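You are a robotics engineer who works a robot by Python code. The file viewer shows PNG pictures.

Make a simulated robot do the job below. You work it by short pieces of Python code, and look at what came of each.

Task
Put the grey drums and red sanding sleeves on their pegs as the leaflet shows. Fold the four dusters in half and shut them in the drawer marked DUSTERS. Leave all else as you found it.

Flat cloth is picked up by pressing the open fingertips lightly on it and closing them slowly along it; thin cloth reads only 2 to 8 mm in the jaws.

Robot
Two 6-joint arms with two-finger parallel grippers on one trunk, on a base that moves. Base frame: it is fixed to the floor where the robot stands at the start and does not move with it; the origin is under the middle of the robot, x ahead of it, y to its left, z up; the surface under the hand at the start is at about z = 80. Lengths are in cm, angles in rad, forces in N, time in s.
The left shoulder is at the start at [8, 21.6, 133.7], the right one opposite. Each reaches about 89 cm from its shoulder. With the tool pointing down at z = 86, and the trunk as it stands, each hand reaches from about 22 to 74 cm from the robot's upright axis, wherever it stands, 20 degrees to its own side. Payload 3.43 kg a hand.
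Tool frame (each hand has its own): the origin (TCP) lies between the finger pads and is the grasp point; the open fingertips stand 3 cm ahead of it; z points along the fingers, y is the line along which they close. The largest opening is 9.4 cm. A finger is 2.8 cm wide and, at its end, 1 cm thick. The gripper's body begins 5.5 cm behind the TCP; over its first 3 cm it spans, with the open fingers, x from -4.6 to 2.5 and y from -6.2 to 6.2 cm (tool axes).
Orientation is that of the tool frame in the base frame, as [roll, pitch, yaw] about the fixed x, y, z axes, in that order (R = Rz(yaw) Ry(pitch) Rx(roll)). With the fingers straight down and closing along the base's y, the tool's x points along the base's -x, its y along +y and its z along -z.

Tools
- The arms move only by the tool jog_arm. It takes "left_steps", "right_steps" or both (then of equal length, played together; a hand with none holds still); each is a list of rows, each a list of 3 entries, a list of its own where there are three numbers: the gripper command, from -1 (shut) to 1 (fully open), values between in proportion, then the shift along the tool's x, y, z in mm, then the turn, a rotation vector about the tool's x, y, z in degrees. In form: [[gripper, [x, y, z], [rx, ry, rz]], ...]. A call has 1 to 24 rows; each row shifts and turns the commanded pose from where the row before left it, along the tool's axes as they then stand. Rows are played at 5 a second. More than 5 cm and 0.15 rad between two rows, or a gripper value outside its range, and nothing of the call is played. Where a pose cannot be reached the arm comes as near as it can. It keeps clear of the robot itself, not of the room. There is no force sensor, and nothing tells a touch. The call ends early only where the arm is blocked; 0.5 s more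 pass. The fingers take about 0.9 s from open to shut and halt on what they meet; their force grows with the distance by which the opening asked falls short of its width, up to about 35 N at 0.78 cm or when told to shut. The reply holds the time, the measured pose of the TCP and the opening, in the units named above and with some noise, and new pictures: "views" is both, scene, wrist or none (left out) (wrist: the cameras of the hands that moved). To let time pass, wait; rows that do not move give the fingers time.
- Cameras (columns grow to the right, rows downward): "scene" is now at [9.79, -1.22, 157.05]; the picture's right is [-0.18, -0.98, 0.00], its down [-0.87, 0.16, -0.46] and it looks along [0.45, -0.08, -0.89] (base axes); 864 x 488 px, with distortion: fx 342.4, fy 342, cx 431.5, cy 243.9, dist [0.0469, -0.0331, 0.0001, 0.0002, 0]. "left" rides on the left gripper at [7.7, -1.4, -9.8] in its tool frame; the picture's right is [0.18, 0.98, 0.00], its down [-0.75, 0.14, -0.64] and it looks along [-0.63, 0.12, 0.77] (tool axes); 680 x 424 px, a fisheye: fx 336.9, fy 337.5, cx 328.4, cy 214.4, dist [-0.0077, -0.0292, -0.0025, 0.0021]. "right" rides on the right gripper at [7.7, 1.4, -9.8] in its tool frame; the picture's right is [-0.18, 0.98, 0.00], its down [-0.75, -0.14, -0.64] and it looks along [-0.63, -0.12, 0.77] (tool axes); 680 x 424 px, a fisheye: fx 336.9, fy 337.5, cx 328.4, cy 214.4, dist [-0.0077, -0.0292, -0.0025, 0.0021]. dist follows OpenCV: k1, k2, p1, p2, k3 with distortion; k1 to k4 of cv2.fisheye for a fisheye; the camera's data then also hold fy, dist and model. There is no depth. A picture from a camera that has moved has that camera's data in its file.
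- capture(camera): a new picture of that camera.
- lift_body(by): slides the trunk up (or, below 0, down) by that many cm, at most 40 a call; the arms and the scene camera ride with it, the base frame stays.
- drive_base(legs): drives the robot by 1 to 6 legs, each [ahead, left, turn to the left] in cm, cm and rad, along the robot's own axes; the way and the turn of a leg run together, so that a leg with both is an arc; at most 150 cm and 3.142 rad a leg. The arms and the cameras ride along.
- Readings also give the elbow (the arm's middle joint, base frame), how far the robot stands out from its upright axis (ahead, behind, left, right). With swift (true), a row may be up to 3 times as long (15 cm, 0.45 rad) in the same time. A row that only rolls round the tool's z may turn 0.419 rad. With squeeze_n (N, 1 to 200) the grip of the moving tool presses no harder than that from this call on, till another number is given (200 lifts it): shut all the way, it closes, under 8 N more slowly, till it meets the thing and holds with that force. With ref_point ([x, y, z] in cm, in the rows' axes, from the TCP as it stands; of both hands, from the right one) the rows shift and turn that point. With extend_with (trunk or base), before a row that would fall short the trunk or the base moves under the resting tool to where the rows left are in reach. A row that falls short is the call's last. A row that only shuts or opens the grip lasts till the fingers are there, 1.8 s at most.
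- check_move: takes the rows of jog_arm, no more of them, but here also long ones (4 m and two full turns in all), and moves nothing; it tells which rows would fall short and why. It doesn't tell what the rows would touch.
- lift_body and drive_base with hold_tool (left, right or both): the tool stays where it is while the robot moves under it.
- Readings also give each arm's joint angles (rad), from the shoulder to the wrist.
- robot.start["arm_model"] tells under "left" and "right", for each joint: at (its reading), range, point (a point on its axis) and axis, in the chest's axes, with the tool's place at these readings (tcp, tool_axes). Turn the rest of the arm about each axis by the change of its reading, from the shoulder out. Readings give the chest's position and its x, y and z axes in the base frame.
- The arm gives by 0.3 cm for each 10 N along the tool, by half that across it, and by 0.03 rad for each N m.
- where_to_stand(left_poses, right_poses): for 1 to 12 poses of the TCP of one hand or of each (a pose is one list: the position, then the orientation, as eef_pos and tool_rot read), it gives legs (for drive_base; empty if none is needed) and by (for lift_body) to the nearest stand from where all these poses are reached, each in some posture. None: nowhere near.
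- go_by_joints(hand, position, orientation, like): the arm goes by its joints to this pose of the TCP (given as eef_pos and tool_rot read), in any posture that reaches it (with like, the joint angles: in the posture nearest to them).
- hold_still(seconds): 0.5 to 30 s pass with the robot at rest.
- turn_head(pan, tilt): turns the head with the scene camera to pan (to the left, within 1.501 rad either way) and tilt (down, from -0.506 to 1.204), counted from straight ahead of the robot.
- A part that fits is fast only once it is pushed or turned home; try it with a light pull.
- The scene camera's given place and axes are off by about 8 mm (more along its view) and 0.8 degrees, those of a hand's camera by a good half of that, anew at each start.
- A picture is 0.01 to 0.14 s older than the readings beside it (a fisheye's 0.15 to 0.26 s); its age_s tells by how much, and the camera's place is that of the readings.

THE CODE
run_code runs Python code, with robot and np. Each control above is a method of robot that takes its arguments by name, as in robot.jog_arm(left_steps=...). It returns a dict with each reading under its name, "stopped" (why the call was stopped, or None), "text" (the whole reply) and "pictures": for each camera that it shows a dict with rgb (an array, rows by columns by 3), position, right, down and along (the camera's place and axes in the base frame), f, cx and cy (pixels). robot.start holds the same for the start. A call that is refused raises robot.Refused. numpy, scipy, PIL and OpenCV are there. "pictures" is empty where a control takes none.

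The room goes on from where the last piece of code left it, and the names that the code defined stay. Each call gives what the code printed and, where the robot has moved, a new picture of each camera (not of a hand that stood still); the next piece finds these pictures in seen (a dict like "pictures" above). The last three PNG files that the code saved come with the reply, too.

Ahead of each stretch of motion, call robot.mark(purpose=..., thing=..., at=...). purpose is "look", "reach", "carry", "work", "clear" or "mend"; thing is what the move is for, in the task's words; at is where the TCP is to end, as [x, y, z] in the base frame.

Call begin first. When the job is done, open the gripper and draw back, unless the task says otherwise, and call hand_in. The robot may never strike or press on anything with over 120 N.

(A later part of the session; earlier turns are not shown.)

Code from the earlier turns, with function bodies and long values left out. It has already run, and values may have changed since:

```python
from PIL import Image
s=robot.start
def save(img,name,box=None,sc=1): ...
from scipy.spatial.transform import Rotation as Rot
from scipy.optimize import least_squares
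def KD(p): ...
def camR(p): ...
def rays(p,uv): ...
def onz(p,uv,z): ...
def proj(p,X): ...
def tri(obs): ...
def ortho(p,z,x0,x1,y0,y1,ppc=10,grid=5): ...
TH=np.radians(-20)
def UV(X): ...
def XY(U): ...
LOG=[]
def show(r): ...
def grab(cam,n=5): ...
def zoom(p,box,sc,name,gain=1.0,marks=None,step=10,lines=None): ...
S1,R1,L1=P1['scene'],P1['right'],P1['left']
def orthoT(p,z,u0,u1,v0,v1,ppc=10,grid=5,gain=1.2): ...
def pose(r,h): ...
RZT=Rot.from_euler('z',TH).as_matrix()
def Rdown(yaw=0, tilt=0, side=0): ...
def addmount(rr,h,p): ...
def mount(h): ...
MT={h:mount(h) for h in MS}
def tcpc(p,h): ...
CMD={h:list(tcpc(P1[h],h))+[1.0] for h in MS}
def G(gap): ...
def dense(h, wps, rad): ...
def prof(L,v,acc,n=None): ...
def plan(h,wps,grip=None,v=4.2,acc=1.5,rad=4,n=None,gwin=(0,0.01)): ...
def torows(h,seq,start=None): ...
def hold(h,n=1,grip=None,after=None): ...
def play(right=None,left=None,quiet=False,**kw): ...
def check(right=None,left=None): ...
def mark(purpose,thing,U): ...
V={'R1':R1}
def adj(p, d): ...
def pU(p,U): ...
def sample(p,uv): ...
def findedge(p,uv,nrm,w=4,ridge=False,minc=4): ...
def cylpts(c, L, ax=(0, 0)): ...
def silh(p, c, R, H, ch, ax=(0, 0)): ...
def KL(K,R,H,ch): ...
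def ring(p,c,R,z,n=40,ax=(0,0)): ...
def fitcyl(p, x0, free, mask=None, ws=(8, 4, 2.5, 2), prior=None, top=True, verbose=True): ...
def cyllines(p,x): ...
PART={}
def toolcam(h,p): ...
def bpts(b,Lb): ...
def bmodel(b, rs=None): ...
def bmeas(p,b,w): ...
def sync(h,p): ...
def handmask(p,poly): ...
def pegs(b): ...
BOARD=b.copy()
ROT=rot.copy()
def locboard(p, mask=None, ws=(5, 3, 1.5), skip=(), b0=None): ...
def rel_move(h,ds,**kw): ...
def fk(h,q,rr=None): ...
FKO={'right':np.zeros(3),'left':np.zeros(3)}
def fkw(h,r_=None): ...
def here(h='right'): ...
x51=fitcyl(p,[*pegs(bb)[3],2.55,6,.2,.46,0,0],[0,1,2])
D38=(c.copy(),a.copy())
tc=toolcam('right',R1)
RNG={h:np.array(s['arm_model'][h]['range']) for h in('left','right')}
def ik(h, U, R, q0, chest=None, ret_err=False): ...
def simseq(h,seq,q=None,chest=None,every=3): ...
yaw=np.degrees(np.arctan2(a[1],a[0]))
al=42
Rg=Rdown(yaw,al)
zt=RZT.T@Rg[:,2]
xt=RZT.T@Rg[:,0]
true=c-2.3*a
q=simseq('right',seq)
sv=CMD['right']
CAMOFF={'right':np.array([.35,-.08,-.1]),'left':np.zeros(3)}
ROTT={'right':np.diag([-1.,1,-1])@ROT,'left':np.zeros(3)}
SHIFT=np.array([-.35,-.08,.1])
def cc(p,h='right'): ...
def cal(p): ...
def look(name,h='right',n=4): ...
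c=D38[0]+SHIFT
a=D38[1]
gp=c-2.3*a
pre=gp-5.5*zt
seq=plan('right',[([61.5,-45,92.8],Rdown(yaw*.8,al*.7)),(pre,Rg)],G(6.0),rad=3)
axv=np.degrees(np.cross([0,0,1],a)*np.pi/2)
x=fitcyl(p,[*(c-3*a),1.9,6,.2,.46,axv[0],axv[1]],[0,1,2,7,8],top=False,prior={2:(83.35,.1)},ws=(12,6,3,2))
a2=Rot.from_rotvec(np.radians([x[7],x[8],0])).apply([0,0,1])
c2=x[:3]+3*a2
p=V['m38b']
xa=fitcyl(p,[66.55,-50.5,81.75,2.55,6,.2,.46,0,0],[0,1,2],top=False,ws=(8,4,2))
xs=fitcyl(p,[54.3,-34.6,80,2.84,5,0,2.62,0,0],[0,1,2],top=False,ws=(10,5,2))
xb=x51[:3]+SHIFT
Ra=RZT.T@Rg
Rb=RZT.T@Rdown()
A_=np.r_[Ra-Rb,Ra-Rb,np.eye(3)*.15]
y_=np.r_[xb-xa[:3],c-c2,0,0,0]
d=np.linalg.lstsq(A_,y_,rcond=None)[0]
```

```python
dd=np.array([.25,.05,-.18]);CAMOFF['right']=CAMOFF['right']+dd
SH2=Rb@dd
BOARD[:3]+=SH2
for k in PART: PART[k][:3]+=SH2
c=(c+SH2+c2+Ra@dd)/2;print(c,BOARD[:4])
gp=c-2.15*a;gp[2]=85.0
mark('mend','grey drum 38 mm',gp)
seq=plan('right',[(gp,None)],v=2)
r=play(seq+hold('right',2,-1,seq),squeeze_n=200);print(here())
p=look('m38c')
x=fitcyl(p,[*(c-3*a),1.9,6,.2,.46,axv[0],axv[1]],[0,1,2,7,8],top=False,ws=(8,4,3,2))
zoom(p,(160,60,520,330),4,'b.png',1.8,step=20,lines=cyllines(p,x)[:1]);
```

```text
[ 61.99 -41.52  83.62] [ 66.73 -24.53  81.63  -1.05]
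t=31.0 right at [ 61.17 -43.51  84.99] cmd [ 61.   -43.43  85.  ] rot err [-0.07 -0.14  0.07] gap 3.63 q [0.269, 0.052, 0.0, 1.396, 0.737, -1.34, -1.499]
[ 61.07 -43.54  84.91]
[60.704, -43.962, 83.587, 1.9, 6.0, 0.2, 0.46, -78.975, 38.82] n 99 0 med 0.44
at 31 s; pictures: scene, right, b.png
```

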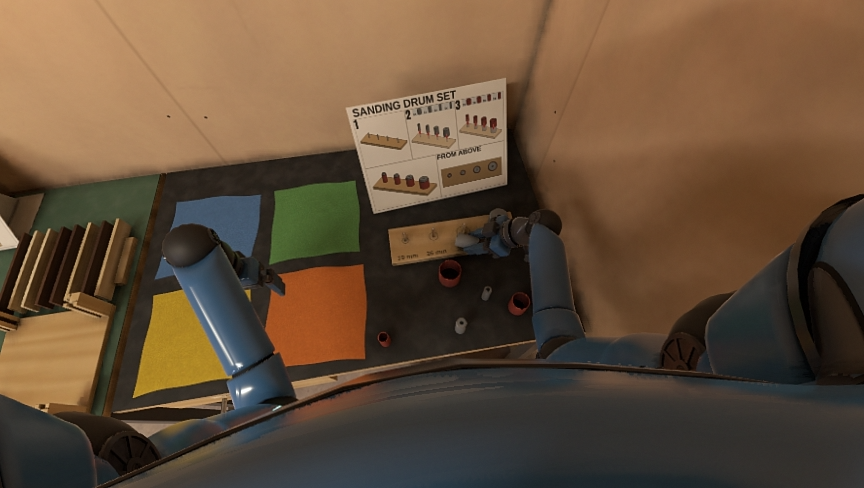

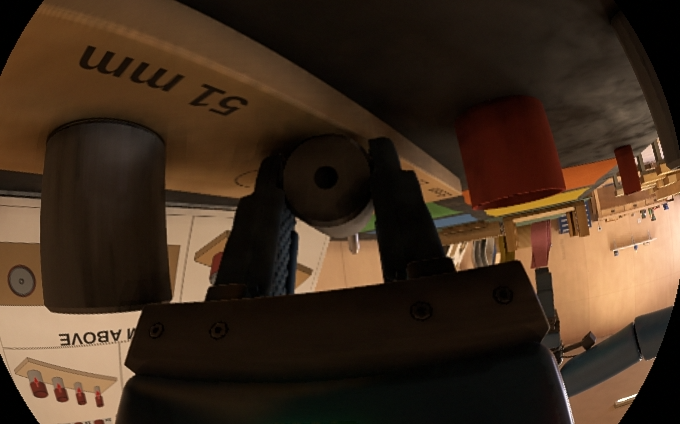

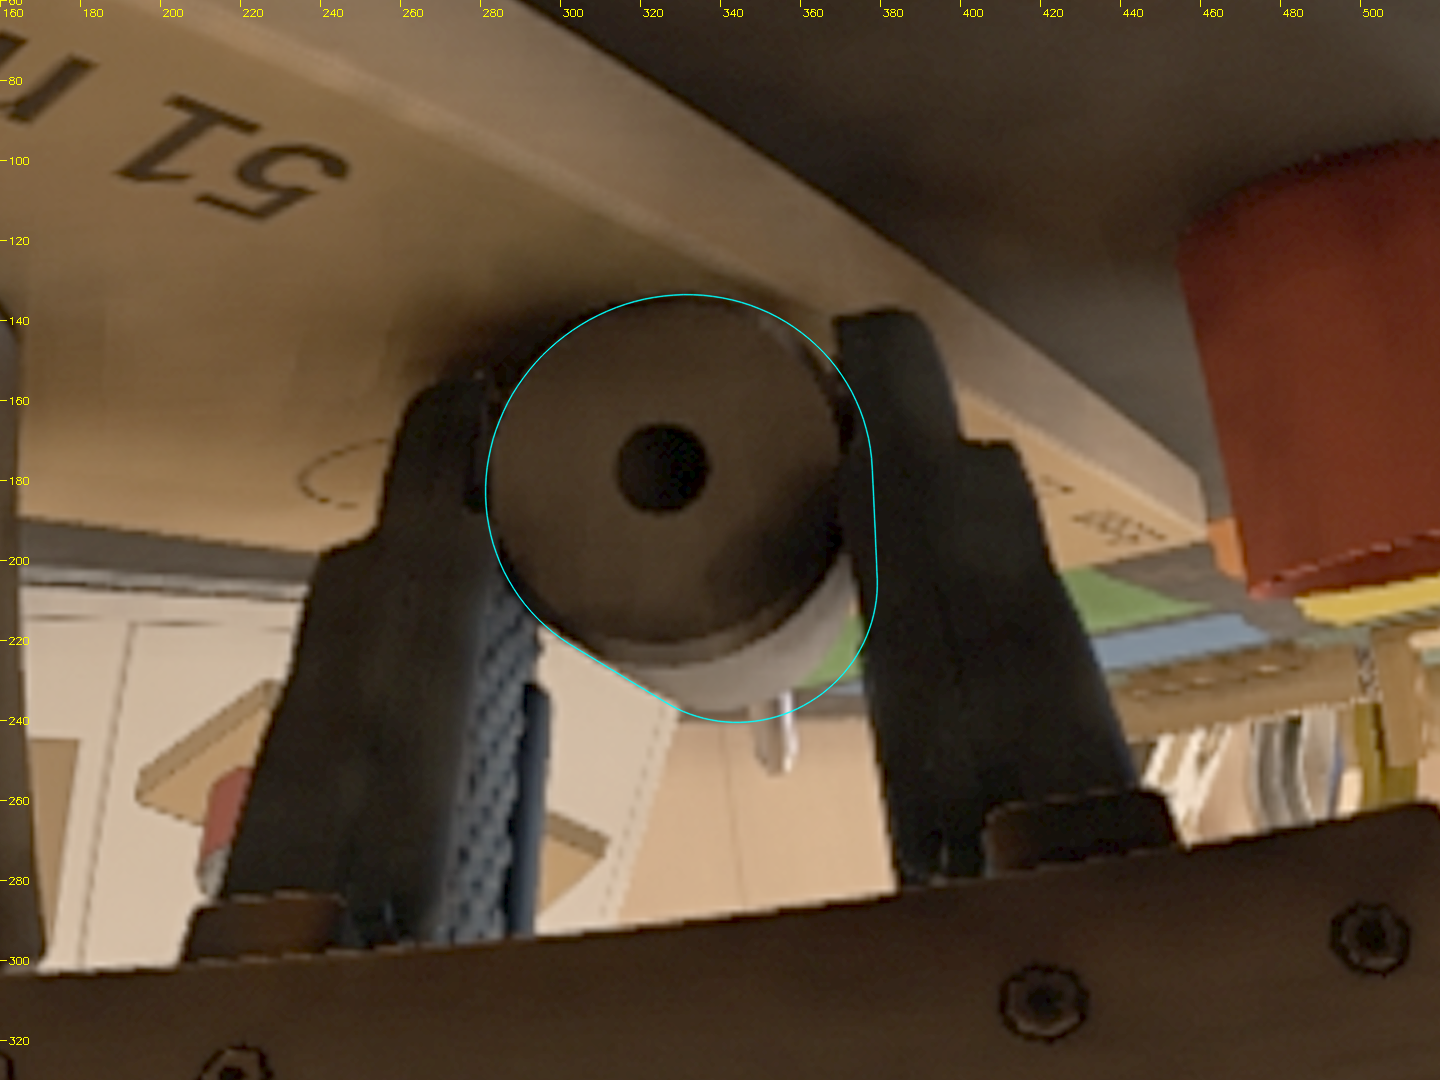

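```python
bot_t=Ra.T@(c+3*a-here());ax_t=Ra.T@(-a);print(bot_t,ax_t)
Rf=Rdown(105,al-90);Rfb=RZT.T@Rf;print(Rfb@ax_t,Rfb@bot_t)
pg=pegs(BOARD)[2];t=pg-Rfb@bot_t+[0,0,5.6];print(t)
mark('mend','grey drum 38 mm',t-[0,0,5.6])
seq=plan('right',[(gp+[-.3,-.3,7.5],Rg),([63.5,-41.5,95.5],Rdown(82,-5)),(t+[0,0,2],Rf),(t,None)],rad=[2.5,3,1.5],v=3.6,acc=1.1)
simseq('right',seq,every=5)
r=play(seq+hold('right',1,None,seq));print(here())
p=look('p38b');Rn=RZT.T@fkw('right')[1];b0=here()+Rn@bot_t;print('bottom by grasp geometry',b0,Rn@ax_t)
zoom(p,(0,0,680,424),2.2,'b.png',1.3,step=20,marks=bmeas(p,BOARD,1.5)[0],lines=cyllines(p,np.array([*b0,1.9,6,.2,.46,0,0])));
```

```text
[-3.01  0.11  4.44] [ 0.74 -0.   -0.67]
[ 0. -0.  1.] [ 0.22 -1.27 -5.21]
[ 66.2  -39.89  92.44]
0 [ 61.  -43.5  85.7] [ 0.27  0.04  0.    1.43  0.73 -1.36 -1.48] err 0.00 dq 0.04
5 [ 61.5 -43.1  93.3] [ 0.15  0.09  0.    1.71  0.46 -1.64 -1.28] err 0.00 dq 0.10
10 [ 63.2 -41.8  94.9] [-0.1   0.24  0.    1.63 -0.01 -1.86 -1.3 ] err 0.00 dq 0.09
15 [ 64.9 -40.7  95. ] [-0.32  0.31  0.    1.47 -0.48 -1.83 -1.42] err 0.00 dq 0.09
20 [ 66.2 -39.9  93.2] [-0.45  0.35  0.    1.21 -0.83 -1.7  -1.44] err 0.00 dq 0.08
21 [ 66.2 -39.9  92.4] [-0.45  0.35  0.    1.18 -0.82 -1.69 -1.42] err 0.00 dq 0.03
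t=35.8 right at [ 66.31 -39.93  92.3 ] cmd [ 66.2  -39.89  92.44] rot err [-0.12  0.15  0.19] gap 0.03 q [-0.452, 0.353, 0.0, 1.178, -0.827, -1.681, -1.417]
[ 66.33 -39.92  92.3 ]
bottom by grasp geometry [ 66.55 -41.2   87.09] [-0.  0.  1.]
at 36 s; pictures: scene, right, b.png
```

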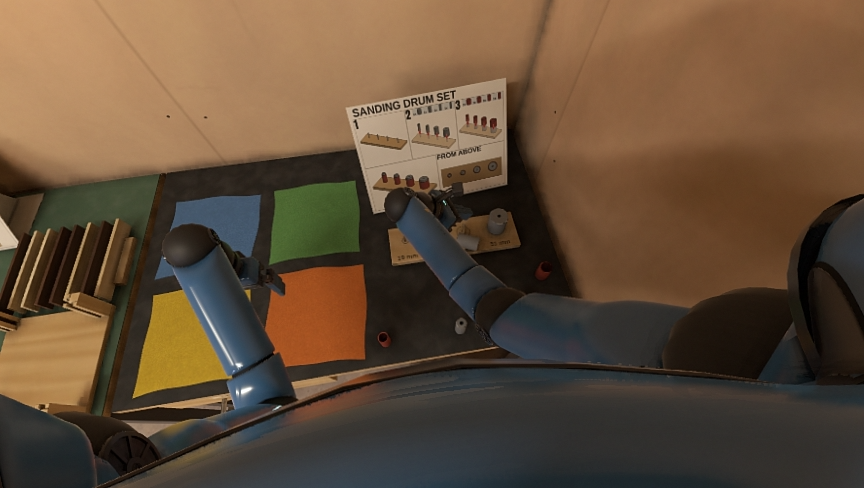

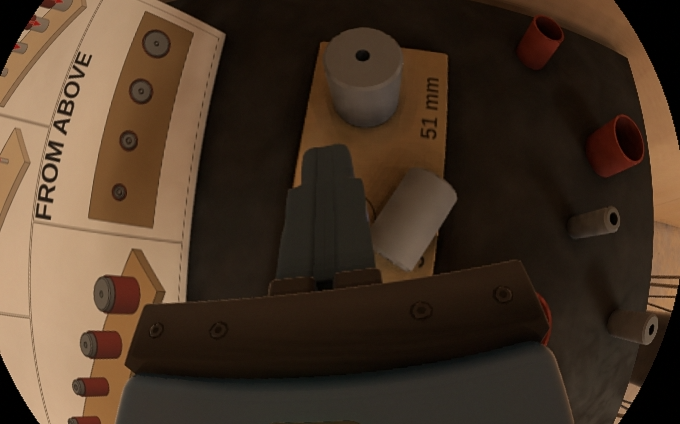

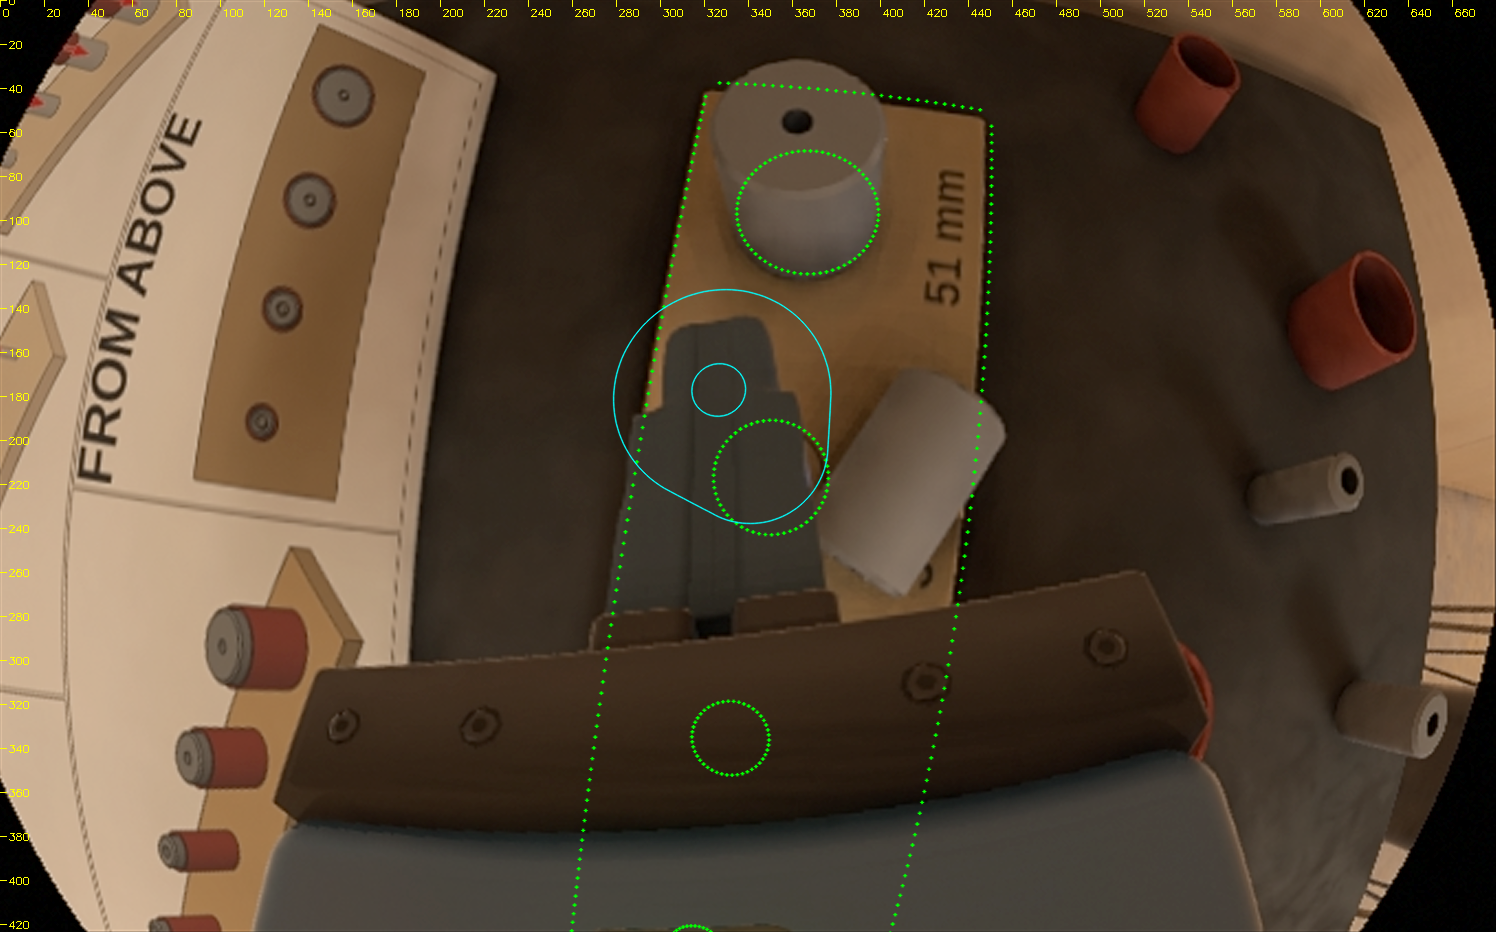

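```python
p=V['p38b']
xa=fitcyl(p,[66.25,-50.5,81.7,2.55,6,.2,.46,0,0],[0,1,2],ws=(8,4,2))
A=UV(onz(p,[(433,185),(392,258)],83.6));print(A)
a3=(A[1]-A[0]);a3/=np.linalg.norm(a3);c3=A.mean(0);axv=np.degrees(np.cross([0,0,1],a3)*np.pi/2)
x=fitcyl(p,[*(c3-3*a3),1.9,6,.2,.46,axv[0],axv[1]],[0,1,2,7,8],top=False,prior={2:(83.6,.05)})
a3=Rot.from_rotvec(np.radians([x[7],x[8],0])).apply([0,0,1]);c3=x[:3]+3*a3;print('centre',c3,'axis',a3,'was',c,a)
zoom(p,(260,10,480,300),4,'a.png',1.6,step=20,lines=cyllines(p,x)[:1]+cyllines(p,xa))
zoom(V['m38b'],(170,120,500,320),4.5,'b.png',2.2,step=20)
zoom(L1,(380,150,570,350),6,'c.png',2.0,step=20)
for r_ in LOG[-3:]: print(r_['time_s'],r_['right_finger_gap'],r_['stopped'],[l for l in r_['text'].split('\n') if not l.startswith(('left','right','chest','head','robot','stands','trunk'))])
```

```text
[66.391, -50.641, 81.264, 2.55, 6.0, 0.2, 0.46, 0.0, 0.0] n 151 40 med 0.2
[[ 61.07 -43.64  83.6 ]
 [ 63.26 -38.61  83.6 ]]
[60.97, -43.948, 83.262, 1.9, 6.0, 0.2, 0.46, -80.087, 40.906] n 161 0 med 0.19
centre [ 62.33 -41.28  83.27] axis [0.45 0.89 0.  ] was [ 61.99 -41.52  83.62] [0.46 0.89 0.  ]
28.6 5.94 None ['time_s: 28.6']
31.0 3.63 None ['time_s: 31.0']
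35.8 0.03 None ['time_s: 35.8']
at 36 s; pictures: a.png, b.png, c.png
```

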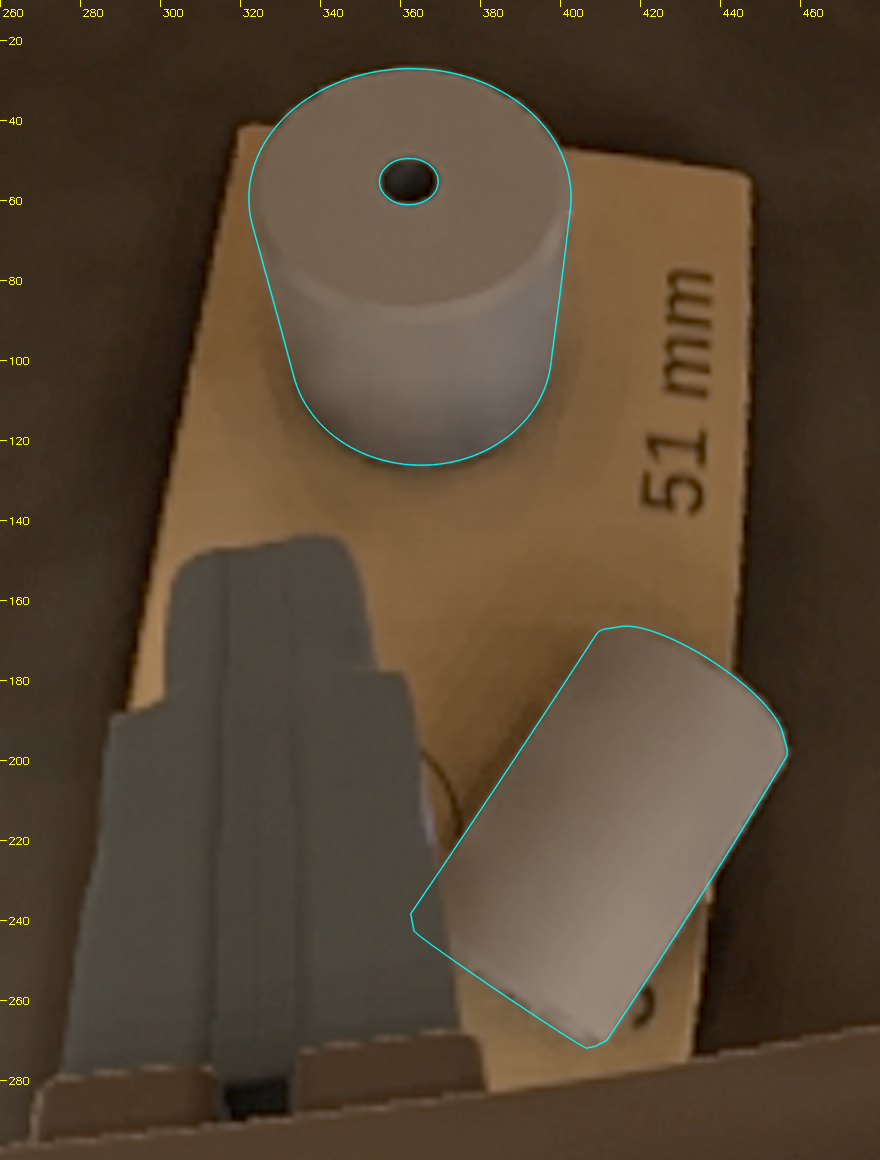

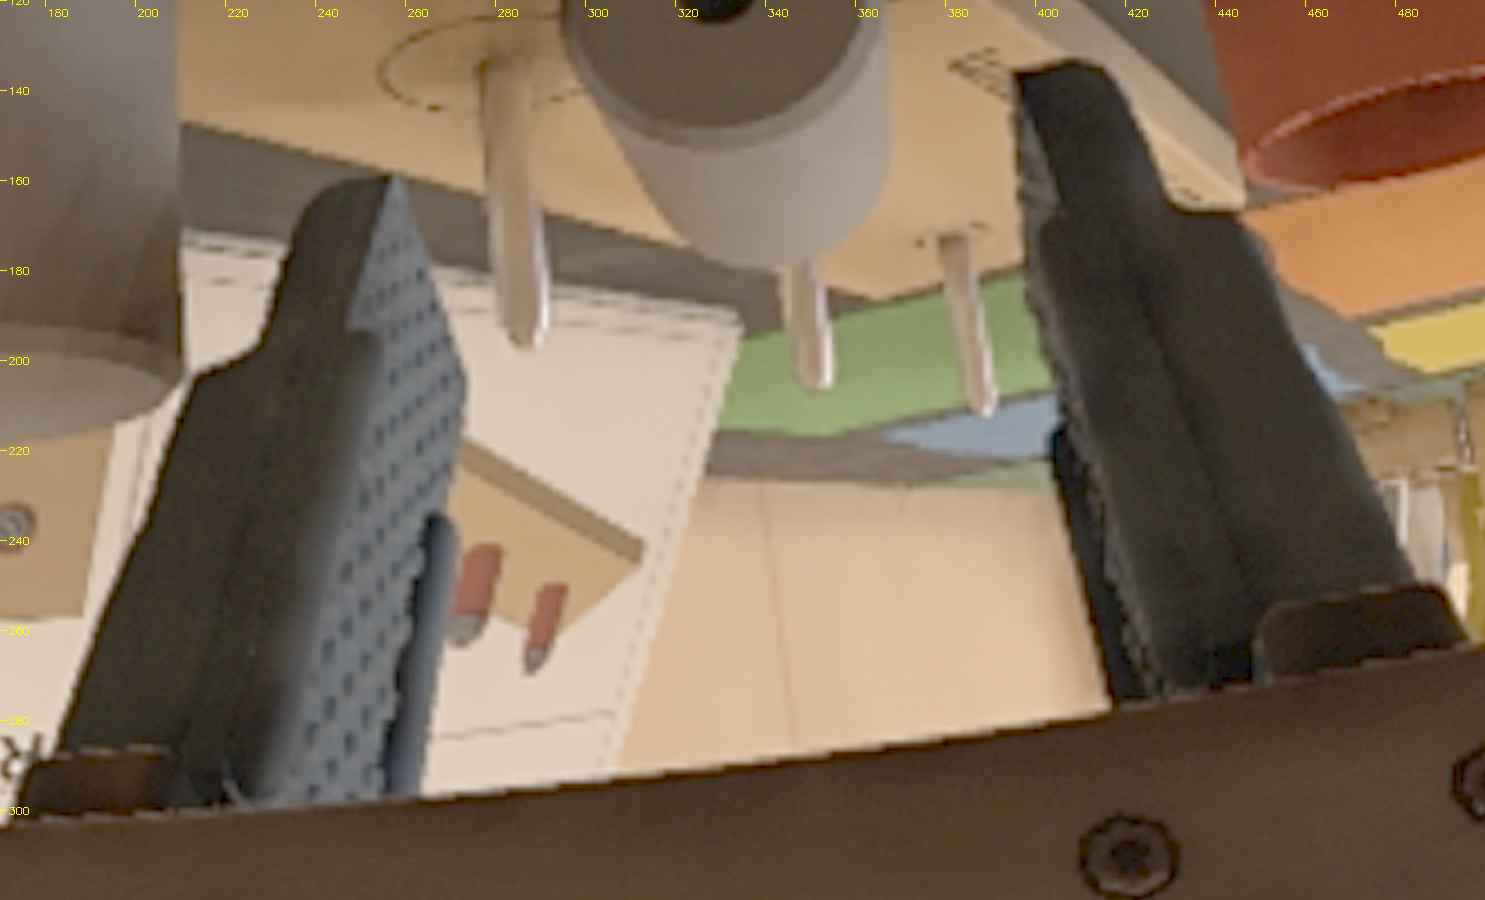

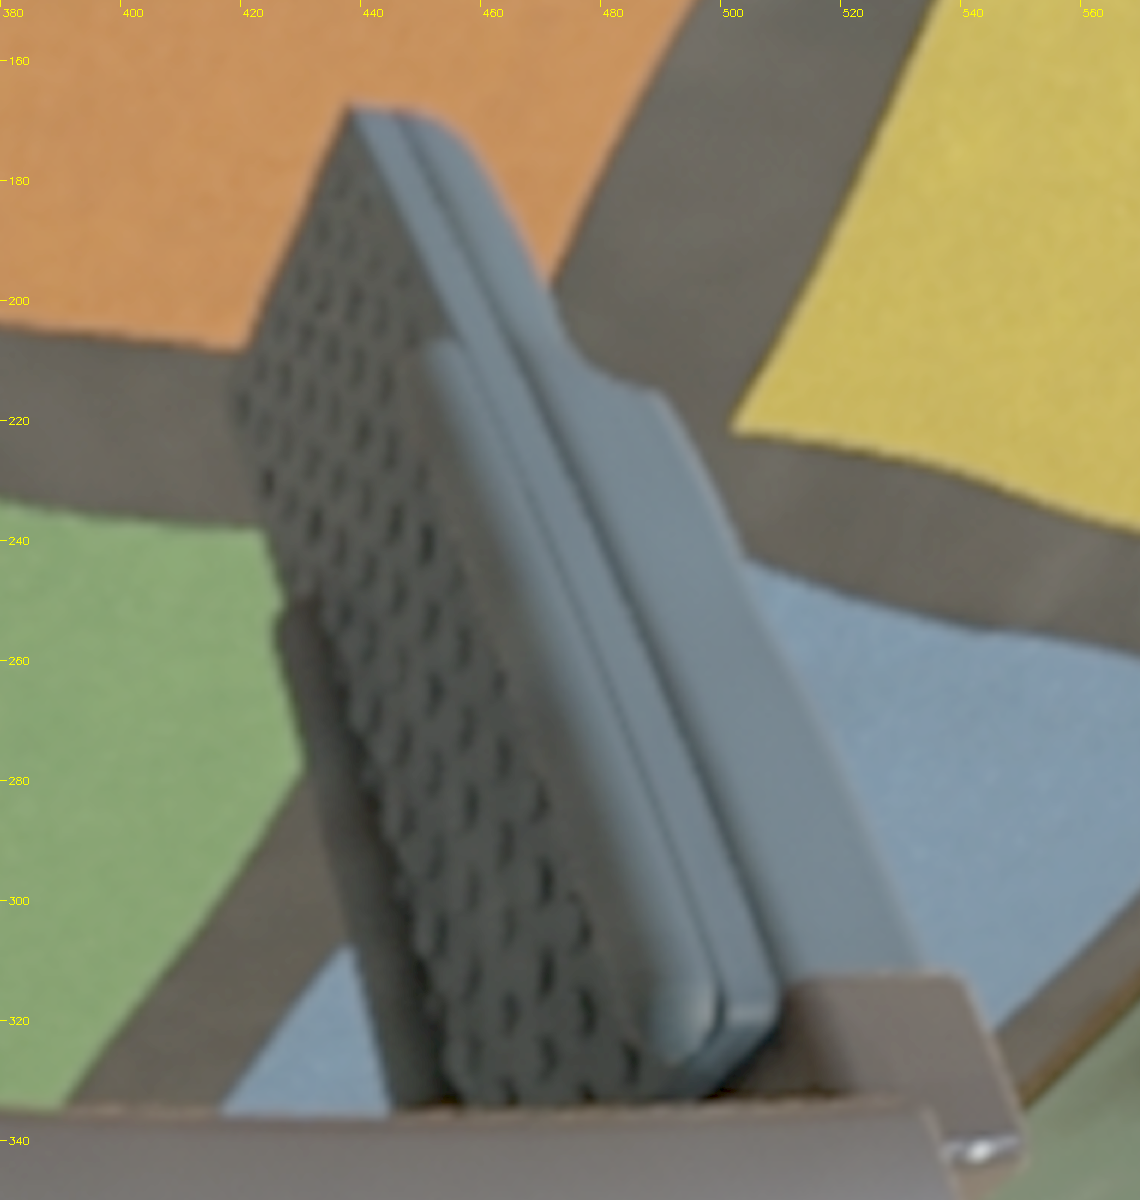

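```python
gp=c-1.2*a;gp[2]=84.85;pre=gp-5.5*zt
mark('mend','grey drum 38 mm',gp)
seq=plan('right',[([63.5,-42,94],Rdown(80,0)),([61,-44.6,92],Rdown(yaw+3,al*.8)),(pre,Rg)],G(5.6),rad=2)
r=play(seq+hold('right',1,None,seq));print(here())
p=look('m38d')
axv=np.degrees(np.cross([0,0,1],a)*np.pi/2)
x=fitcyl(p,[*(c-3*a),1.9,6,.2,.46,axv[0],axv[1]],[0,1,2,7,8],top=False,ws=(10,6,3,2))
a4=Rot.from_rotvec(np.radians([x[7],x[8],0])).apply([0,0,1]);c4=x[:3]+3*a4;print(c4,a4,'was',c,a)
xa=fitcyl(p,[66.3,-50.7,81.75,2.55,6,.2,.46,0,0],[0,1,2],top=False,ws=(8,4,2))
zoom(p,(100,0,680,330),2.6,'b.png',1.6,step=20,lines=cyllines(p,x)[:1]+cyllines(p,xa)[:1]);
```

```text
t=39.3 right at [ 59.64 -46.05  88.8 ] cmd [ 59.74 -45.86  88.94] rot err [-0.03 -0.26  0.49] gap 5.62 q [0.351, 0.012, 0.0, 1.566, 0.733, -1.492, -1.48]
[ 59.53 -46.09  88.84]
[60.861, -44.114, 83.475, 1.9, 6.0, 0.2, 0.46, -78.851, 40.522] n 147 0 med 0.17
[ 62.23 -41.45  83.55] [0.46 0.89 0.02] was [ 61.99 -41.52  83.62] [0.46 0.89 0.  ]
[66.269, -50.753, 81.64, 2.55, 6.0, 0.2, 0.46, 0.0, 0.0] n 192 0 med 0.33
at 39 s; pictures: scene, right, b.png
```

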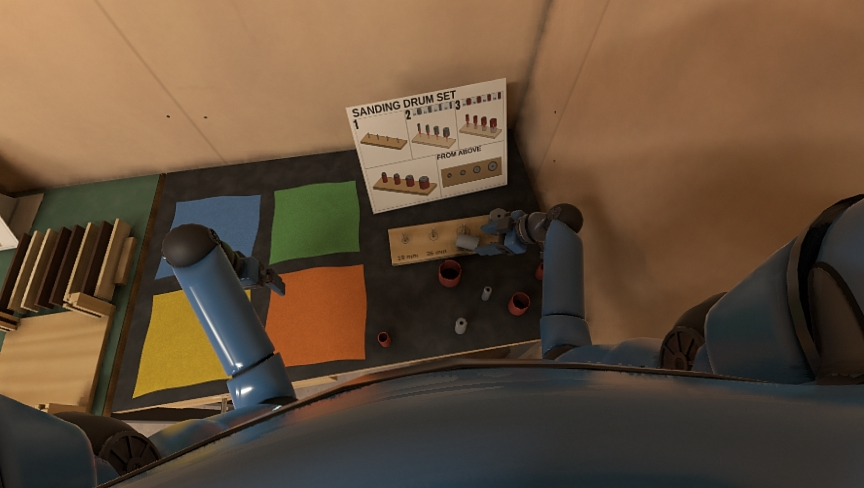

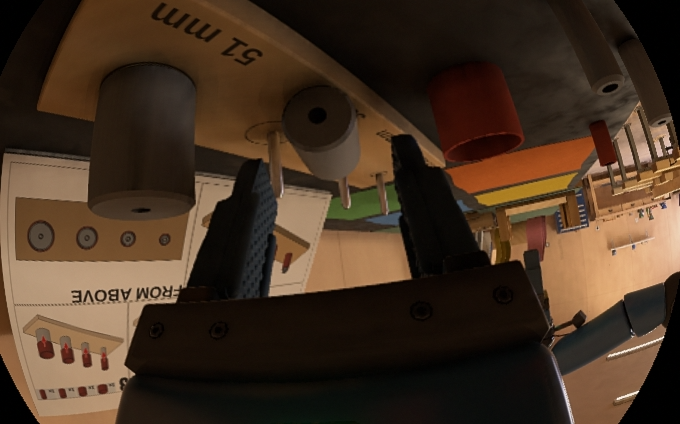

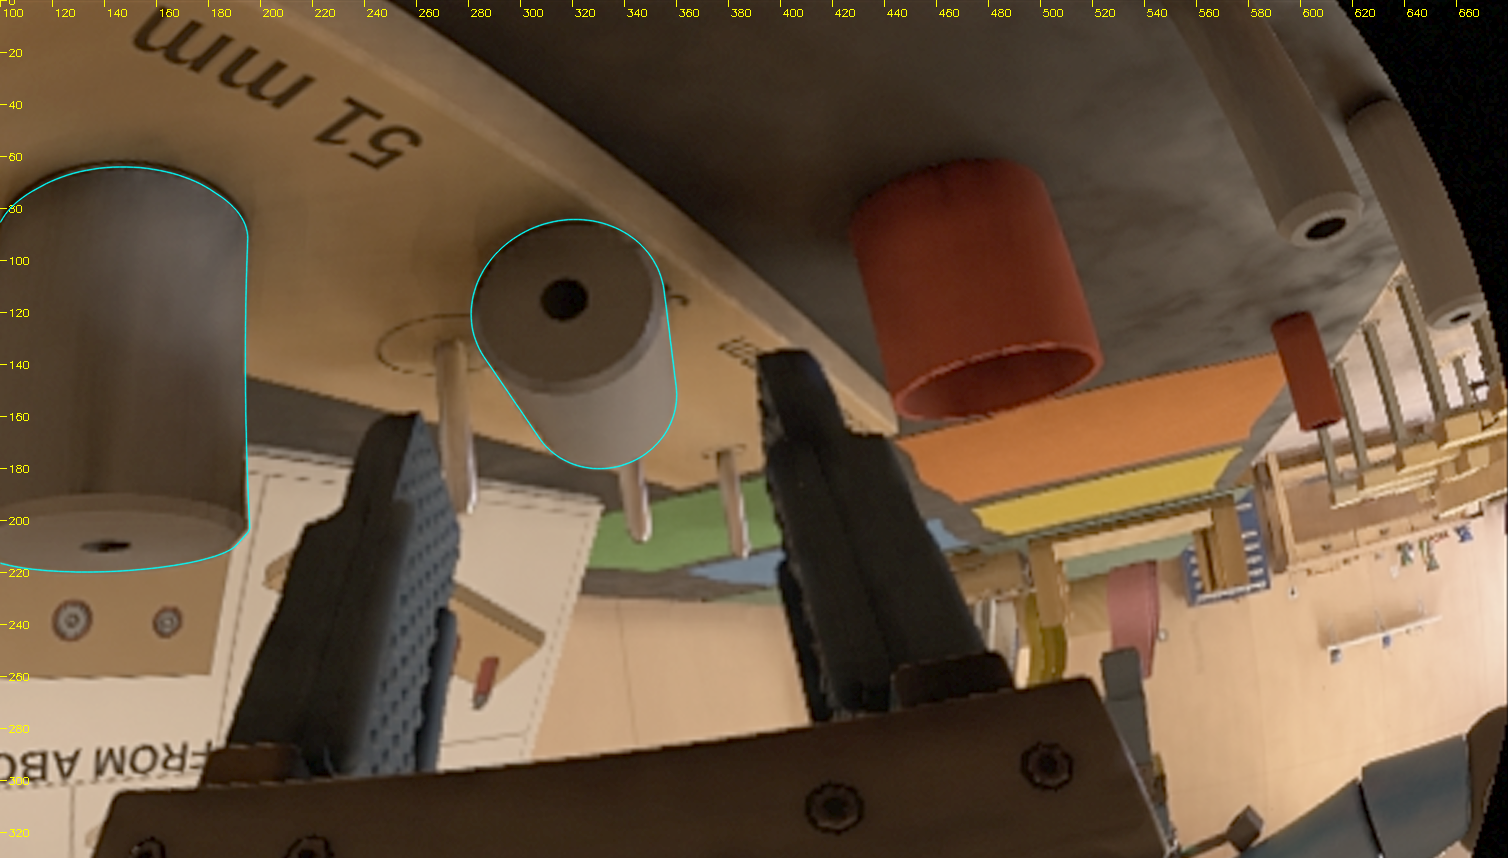

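```python
c=c4.copy();gp=c-1.35*a;gp[2]=84.88
mark('mend','grey drum 38 mm',gp)
seq=plan('right',[(gp,None)],v=2)
r=play(seq+hold('right',3,-1,seq));print(here())
p=look('m38e',n=3);im1=zoom(p,(220,100,440,280),4,None,1.8,step=20)
r=play(rel_move('right',[(0,0,2)],v=.7,acc=.35));print(here())
p=look('m38f',n=3);im2=zoom(p,(220,100,440,280),4,None,1.8,step=20)
Image.fromarray(np.hstack([im1,im2])).save('a.png')
```

```text
t=41.8 right at [ 61.56 -42.98  85.07] cmd [ 61.61 -42.65  84.88] rot err [-0.1   0.07  0.24] gap 4.01 q [0.248, 0.065, 0.0, 1.384, 0.735, -1.33, -1.487]
[ 61.69 -42.87  85.2 ]
t=43.1 right at [ 61.71 -42.78  86.66] cmd [ 61.61 -42.65  86.88] rot err [-0.07  0.17  0.32] gap 4.01 q [0.244, 0.054, 0.0, 1.452, 0.724, -1.372, -1.44]
[ 61.64 -42.73  86.74]
at 43 s; pictures: scene, right, a.png
```

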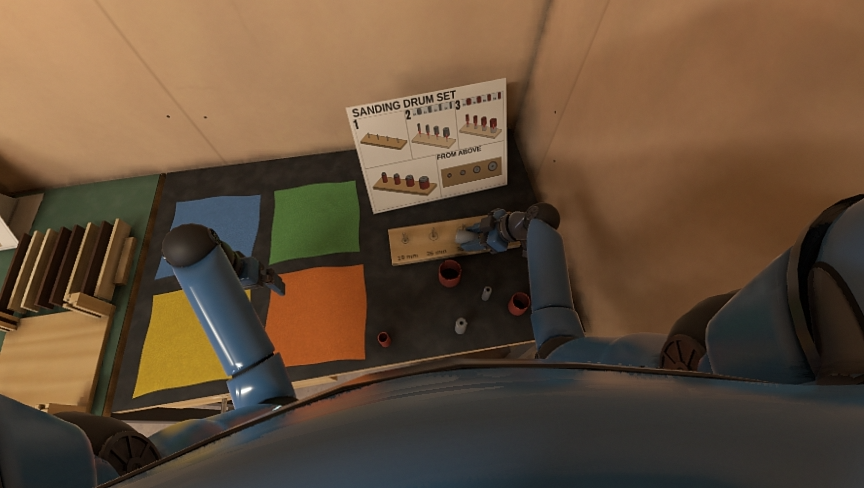

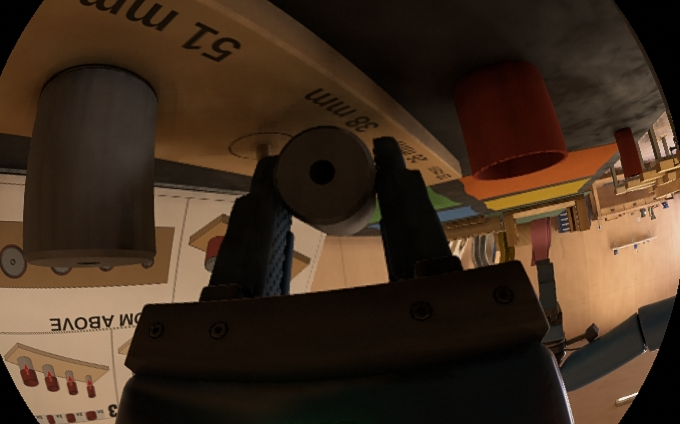

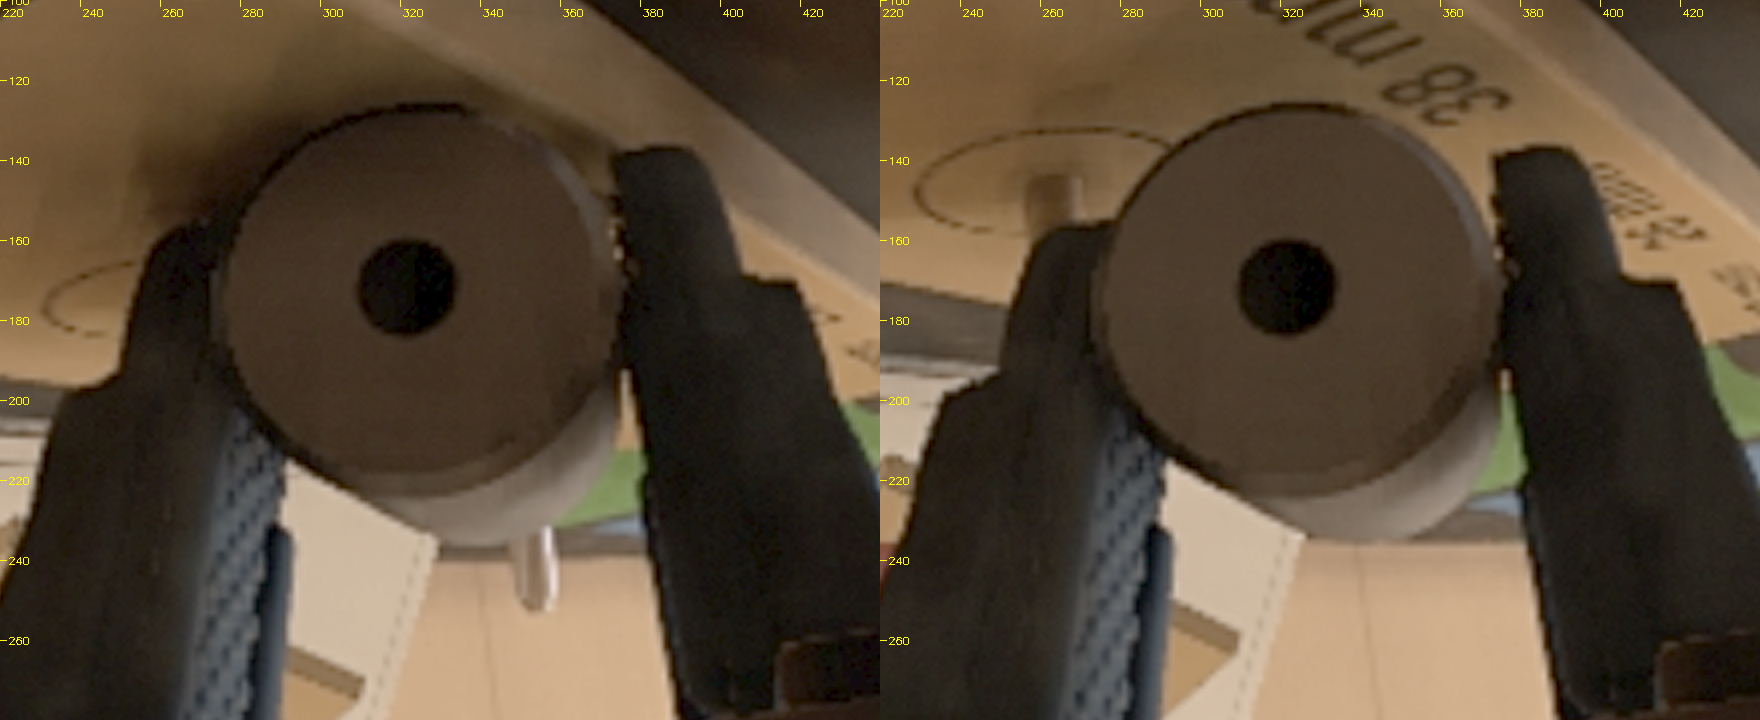

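```python
def axvec(ax): 
    k=np.cross([0,0,1],ax);n=np.linalg.norm(k);return np.degrees(k/(n+1e-12)*np.arctan2(n,ax[2]))[:2]
def axof(x): return Rot.from_rotvec(np.radians([x[7],x[8],0])).apply([0,0,1])
def Rtool(p,h='right'): return RZT.T@camR(p)@MT[h][1].T
MF=handmask(R1,[(200,300),(255,150),(283,150),(276,185),(290,215),(292,300)])
MF2=handmask(R1,[(368,130),(400,130),(450,290),(378,290),(372,200),(370,170)])
MH=lambda uv:MF(uv)&MF2(uv)
p=V['m38f'];b0=c+3*a+[0,0,1.55]
x=fitcyl(p,[*b0,1.9,6,.2,.46,*axvec(-a)],[0,1,2,7,8],mask=MH,ws=(8,4,2,1.5))
Rt=Rtool(p);bot_t=Rt.T@(x[:3]-p['tcp']);ax_t=Rt.T@axof(x);print(bot_t,ax_t,axof(x))
im1=zoom(p,(220,100,440,280),4,None,1.8,step=20,lines=cyllines(p,x))
c0=UV(CMD['right'][0])
seq=plan('right',[(c0+[-.2,-.2,5],Rg),([63.5,-41.5,95.3],Rdown(82,-5))],rad=2.5,v=2.8,acc=.8)
r=play(seq);print(here())
p=look('m38g',n=3);im2=zoom(p,(220,100,440,280),4,None,1.8,step=20)
Image.fromarray(np.hstack([im1,im2])).save('a.png')
```

```text
[63.704, -38.485, 85.388, 1.9, 6.0, 0.2, 0.46, 80.885, -40.163] n 84 40 med 0.11
[-2.61  0.05  4.16] [ 0.75 -0.01 -0.66] [-0.44 -0.9  -0.01]
t=46.5 right at [ 63.58 -41.65  95.08] cmd [ 63.5 -41.5  95.3] rot err [0.21 0.12 0.12] gap 4.01 q [-0.138, 0.272, 0.0, 1.595, -0.086, -1.894, -1.321]
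[ 63.42 -41.53  95.17]
at 47 s; pictures: scene, right, a.png
```

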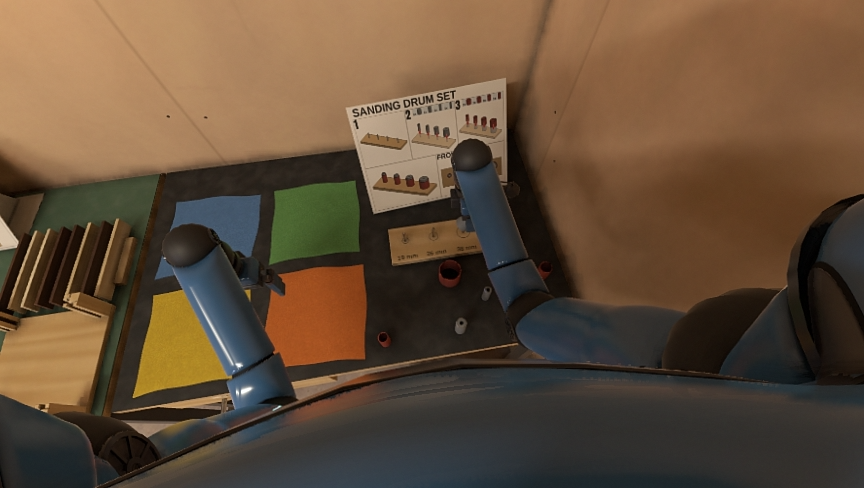

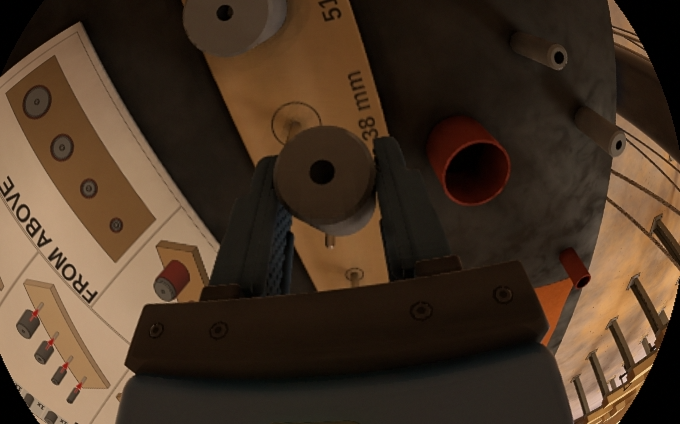

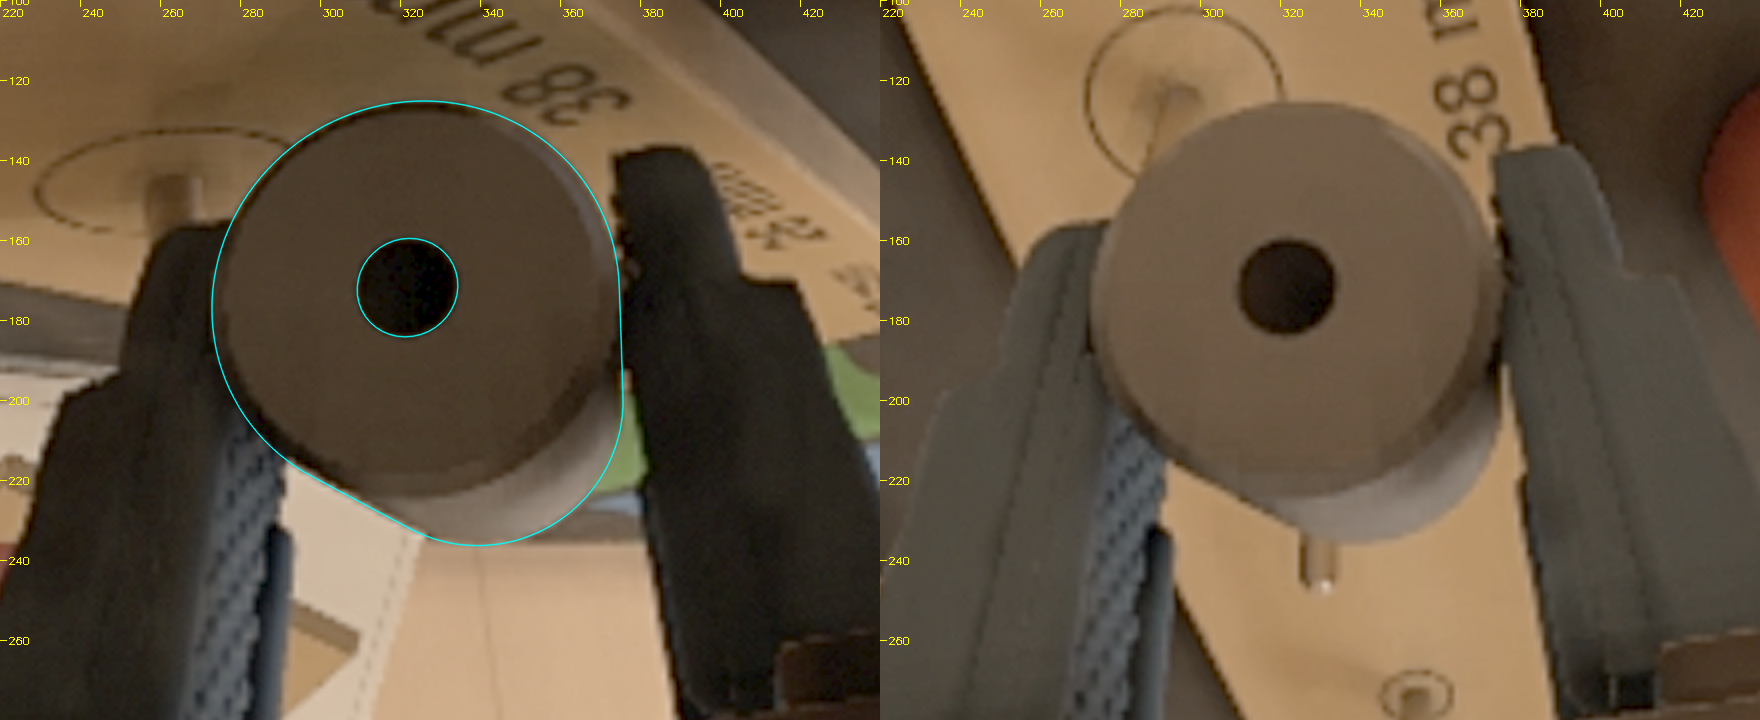

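```python
Rf=Rdown(105,-48.5);Rfb=RZT.T@Rf;print(Rfb@ax_t,Rfb@bot_t)
pg=pegs(BOARD)[2];t=pg-Rfb@bot_t+[0,0,5.7];print(t)
mark('mend','grey drum 38 mm',t-[0,0,5.7])
seq=plan('right',[(t+[0,0,2],Rf),(t,None)],rad=1.5,v=3,acc=.8)
r=play(seq+hold('right',1,None,seq));print(here())
def locboard(p,mask=None,ws=(8,5,3,1.5),skip=(),b0=None,zs=.5):
    bb=(BOARD if b0 is None else b0).copy()
    for w in ws:
        u0,n,e,ok,T=bmeas(p,bb,w);ok&=np.hypot(u0[:,0]-328,u0[:,1]-214)<340
        if mask is not None: ok&=mask(u0)
        for k in skip: ok&=T!=k
        if w>2: ok&=T!=4
        def res(y):
            c=bb.copy();c[:4]=y
            return np.r_[((pU(p,bpts(c,bmodel(c)[0]))-e)*n).sum(1)[ok],(y[2]-BOARD[2])/zs*.3]
        o=least_squares(res,bb[:4],loss='cauchy',f_scale=max(.3,w/3));bb[:4]=o.x
    print('board',bb[:4].round(3),'n',[int((T[ok]==k).sum()) for k in range(8)],'med',np.median(np.abs(o.fun)).round(2))
    return bb
p=look('p38c',n=5);Rt=Rtool(p);b0=p['tcp']+Rt@bot_t
x=fitcyl(p,[*b0,1.9,6,.2,.46,*axvec(Rt@ax_t)],[0,1,2,7,8],mask=MH,ws=(4,2,1.5));print(b0)
MB=handmask(p,[(100,424),(140,295),(195,290),(252,152),(280,140),(325,120),(365,132),(402,132),(462,255),(525,255),(580,424)])
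xa=fitcyl(p,[66.39,-50.64,81.3,2.55,6,.2,.46,0,0],[0,1,2],ws=(8,4,2))
b1=BOARD.copy();b1[:3]+=xa[:3]-pegs(BOARD)[3]
bb=locboard(p,MB,skip=(3,),b0=b1,ws=(4,3,1.5));print(pegs(bb),'peg-drum',pegs(bb)[2]-x[:3])
zoom(p,(220,0,500,300),3.5,'b.png',1.4,step=20,marks=bmeas(p,bb,1.5)[0],lines=cyllines(p,x)+cyllines(p,xa));
```

```text
[0. 0. 1.] [ 0.31 -1.35 -4.72]
[ 66.12 -39.8   92.05]
t=49.7 right at [ 66.04 -39.89  91.86] cmd [ 66.12 -39.8   92.05] rot err [-0.13  0.15  0.42] gap 4.01 q [-0.459, 0.349, 0.0, 1.168, -0.834, -1.677, -1.407]
[ 66.01 -39.78  92.02]
[66.287, -41.156, 87.302, 1.9, 6.0, 0.2, 0.46, -0.331, 0.687] n 73 40 med 0.14
[ 66.28 -41.14  87.31]
[66.153, -50.732, 81.473, 2.55, 6.0, 0.2, 0.46, 0.0, 0.0] n 151 40 med 0.19
board [ 66.56 -24.5   81.43  -0.81] n [0, 0, 0, 0, 34, 22, 0, 12] med 0.14
[[ 66.57 -24.5   81.43]
 [ 66.45 -32.55  81.43]
 [ 66.33 -41.12  81.43]
 [ 66.2  -50.66  81.43]] peg-drum [ 0.04  0.03 -5.87]
at 50 s; pictures: scene, right, b.png
```

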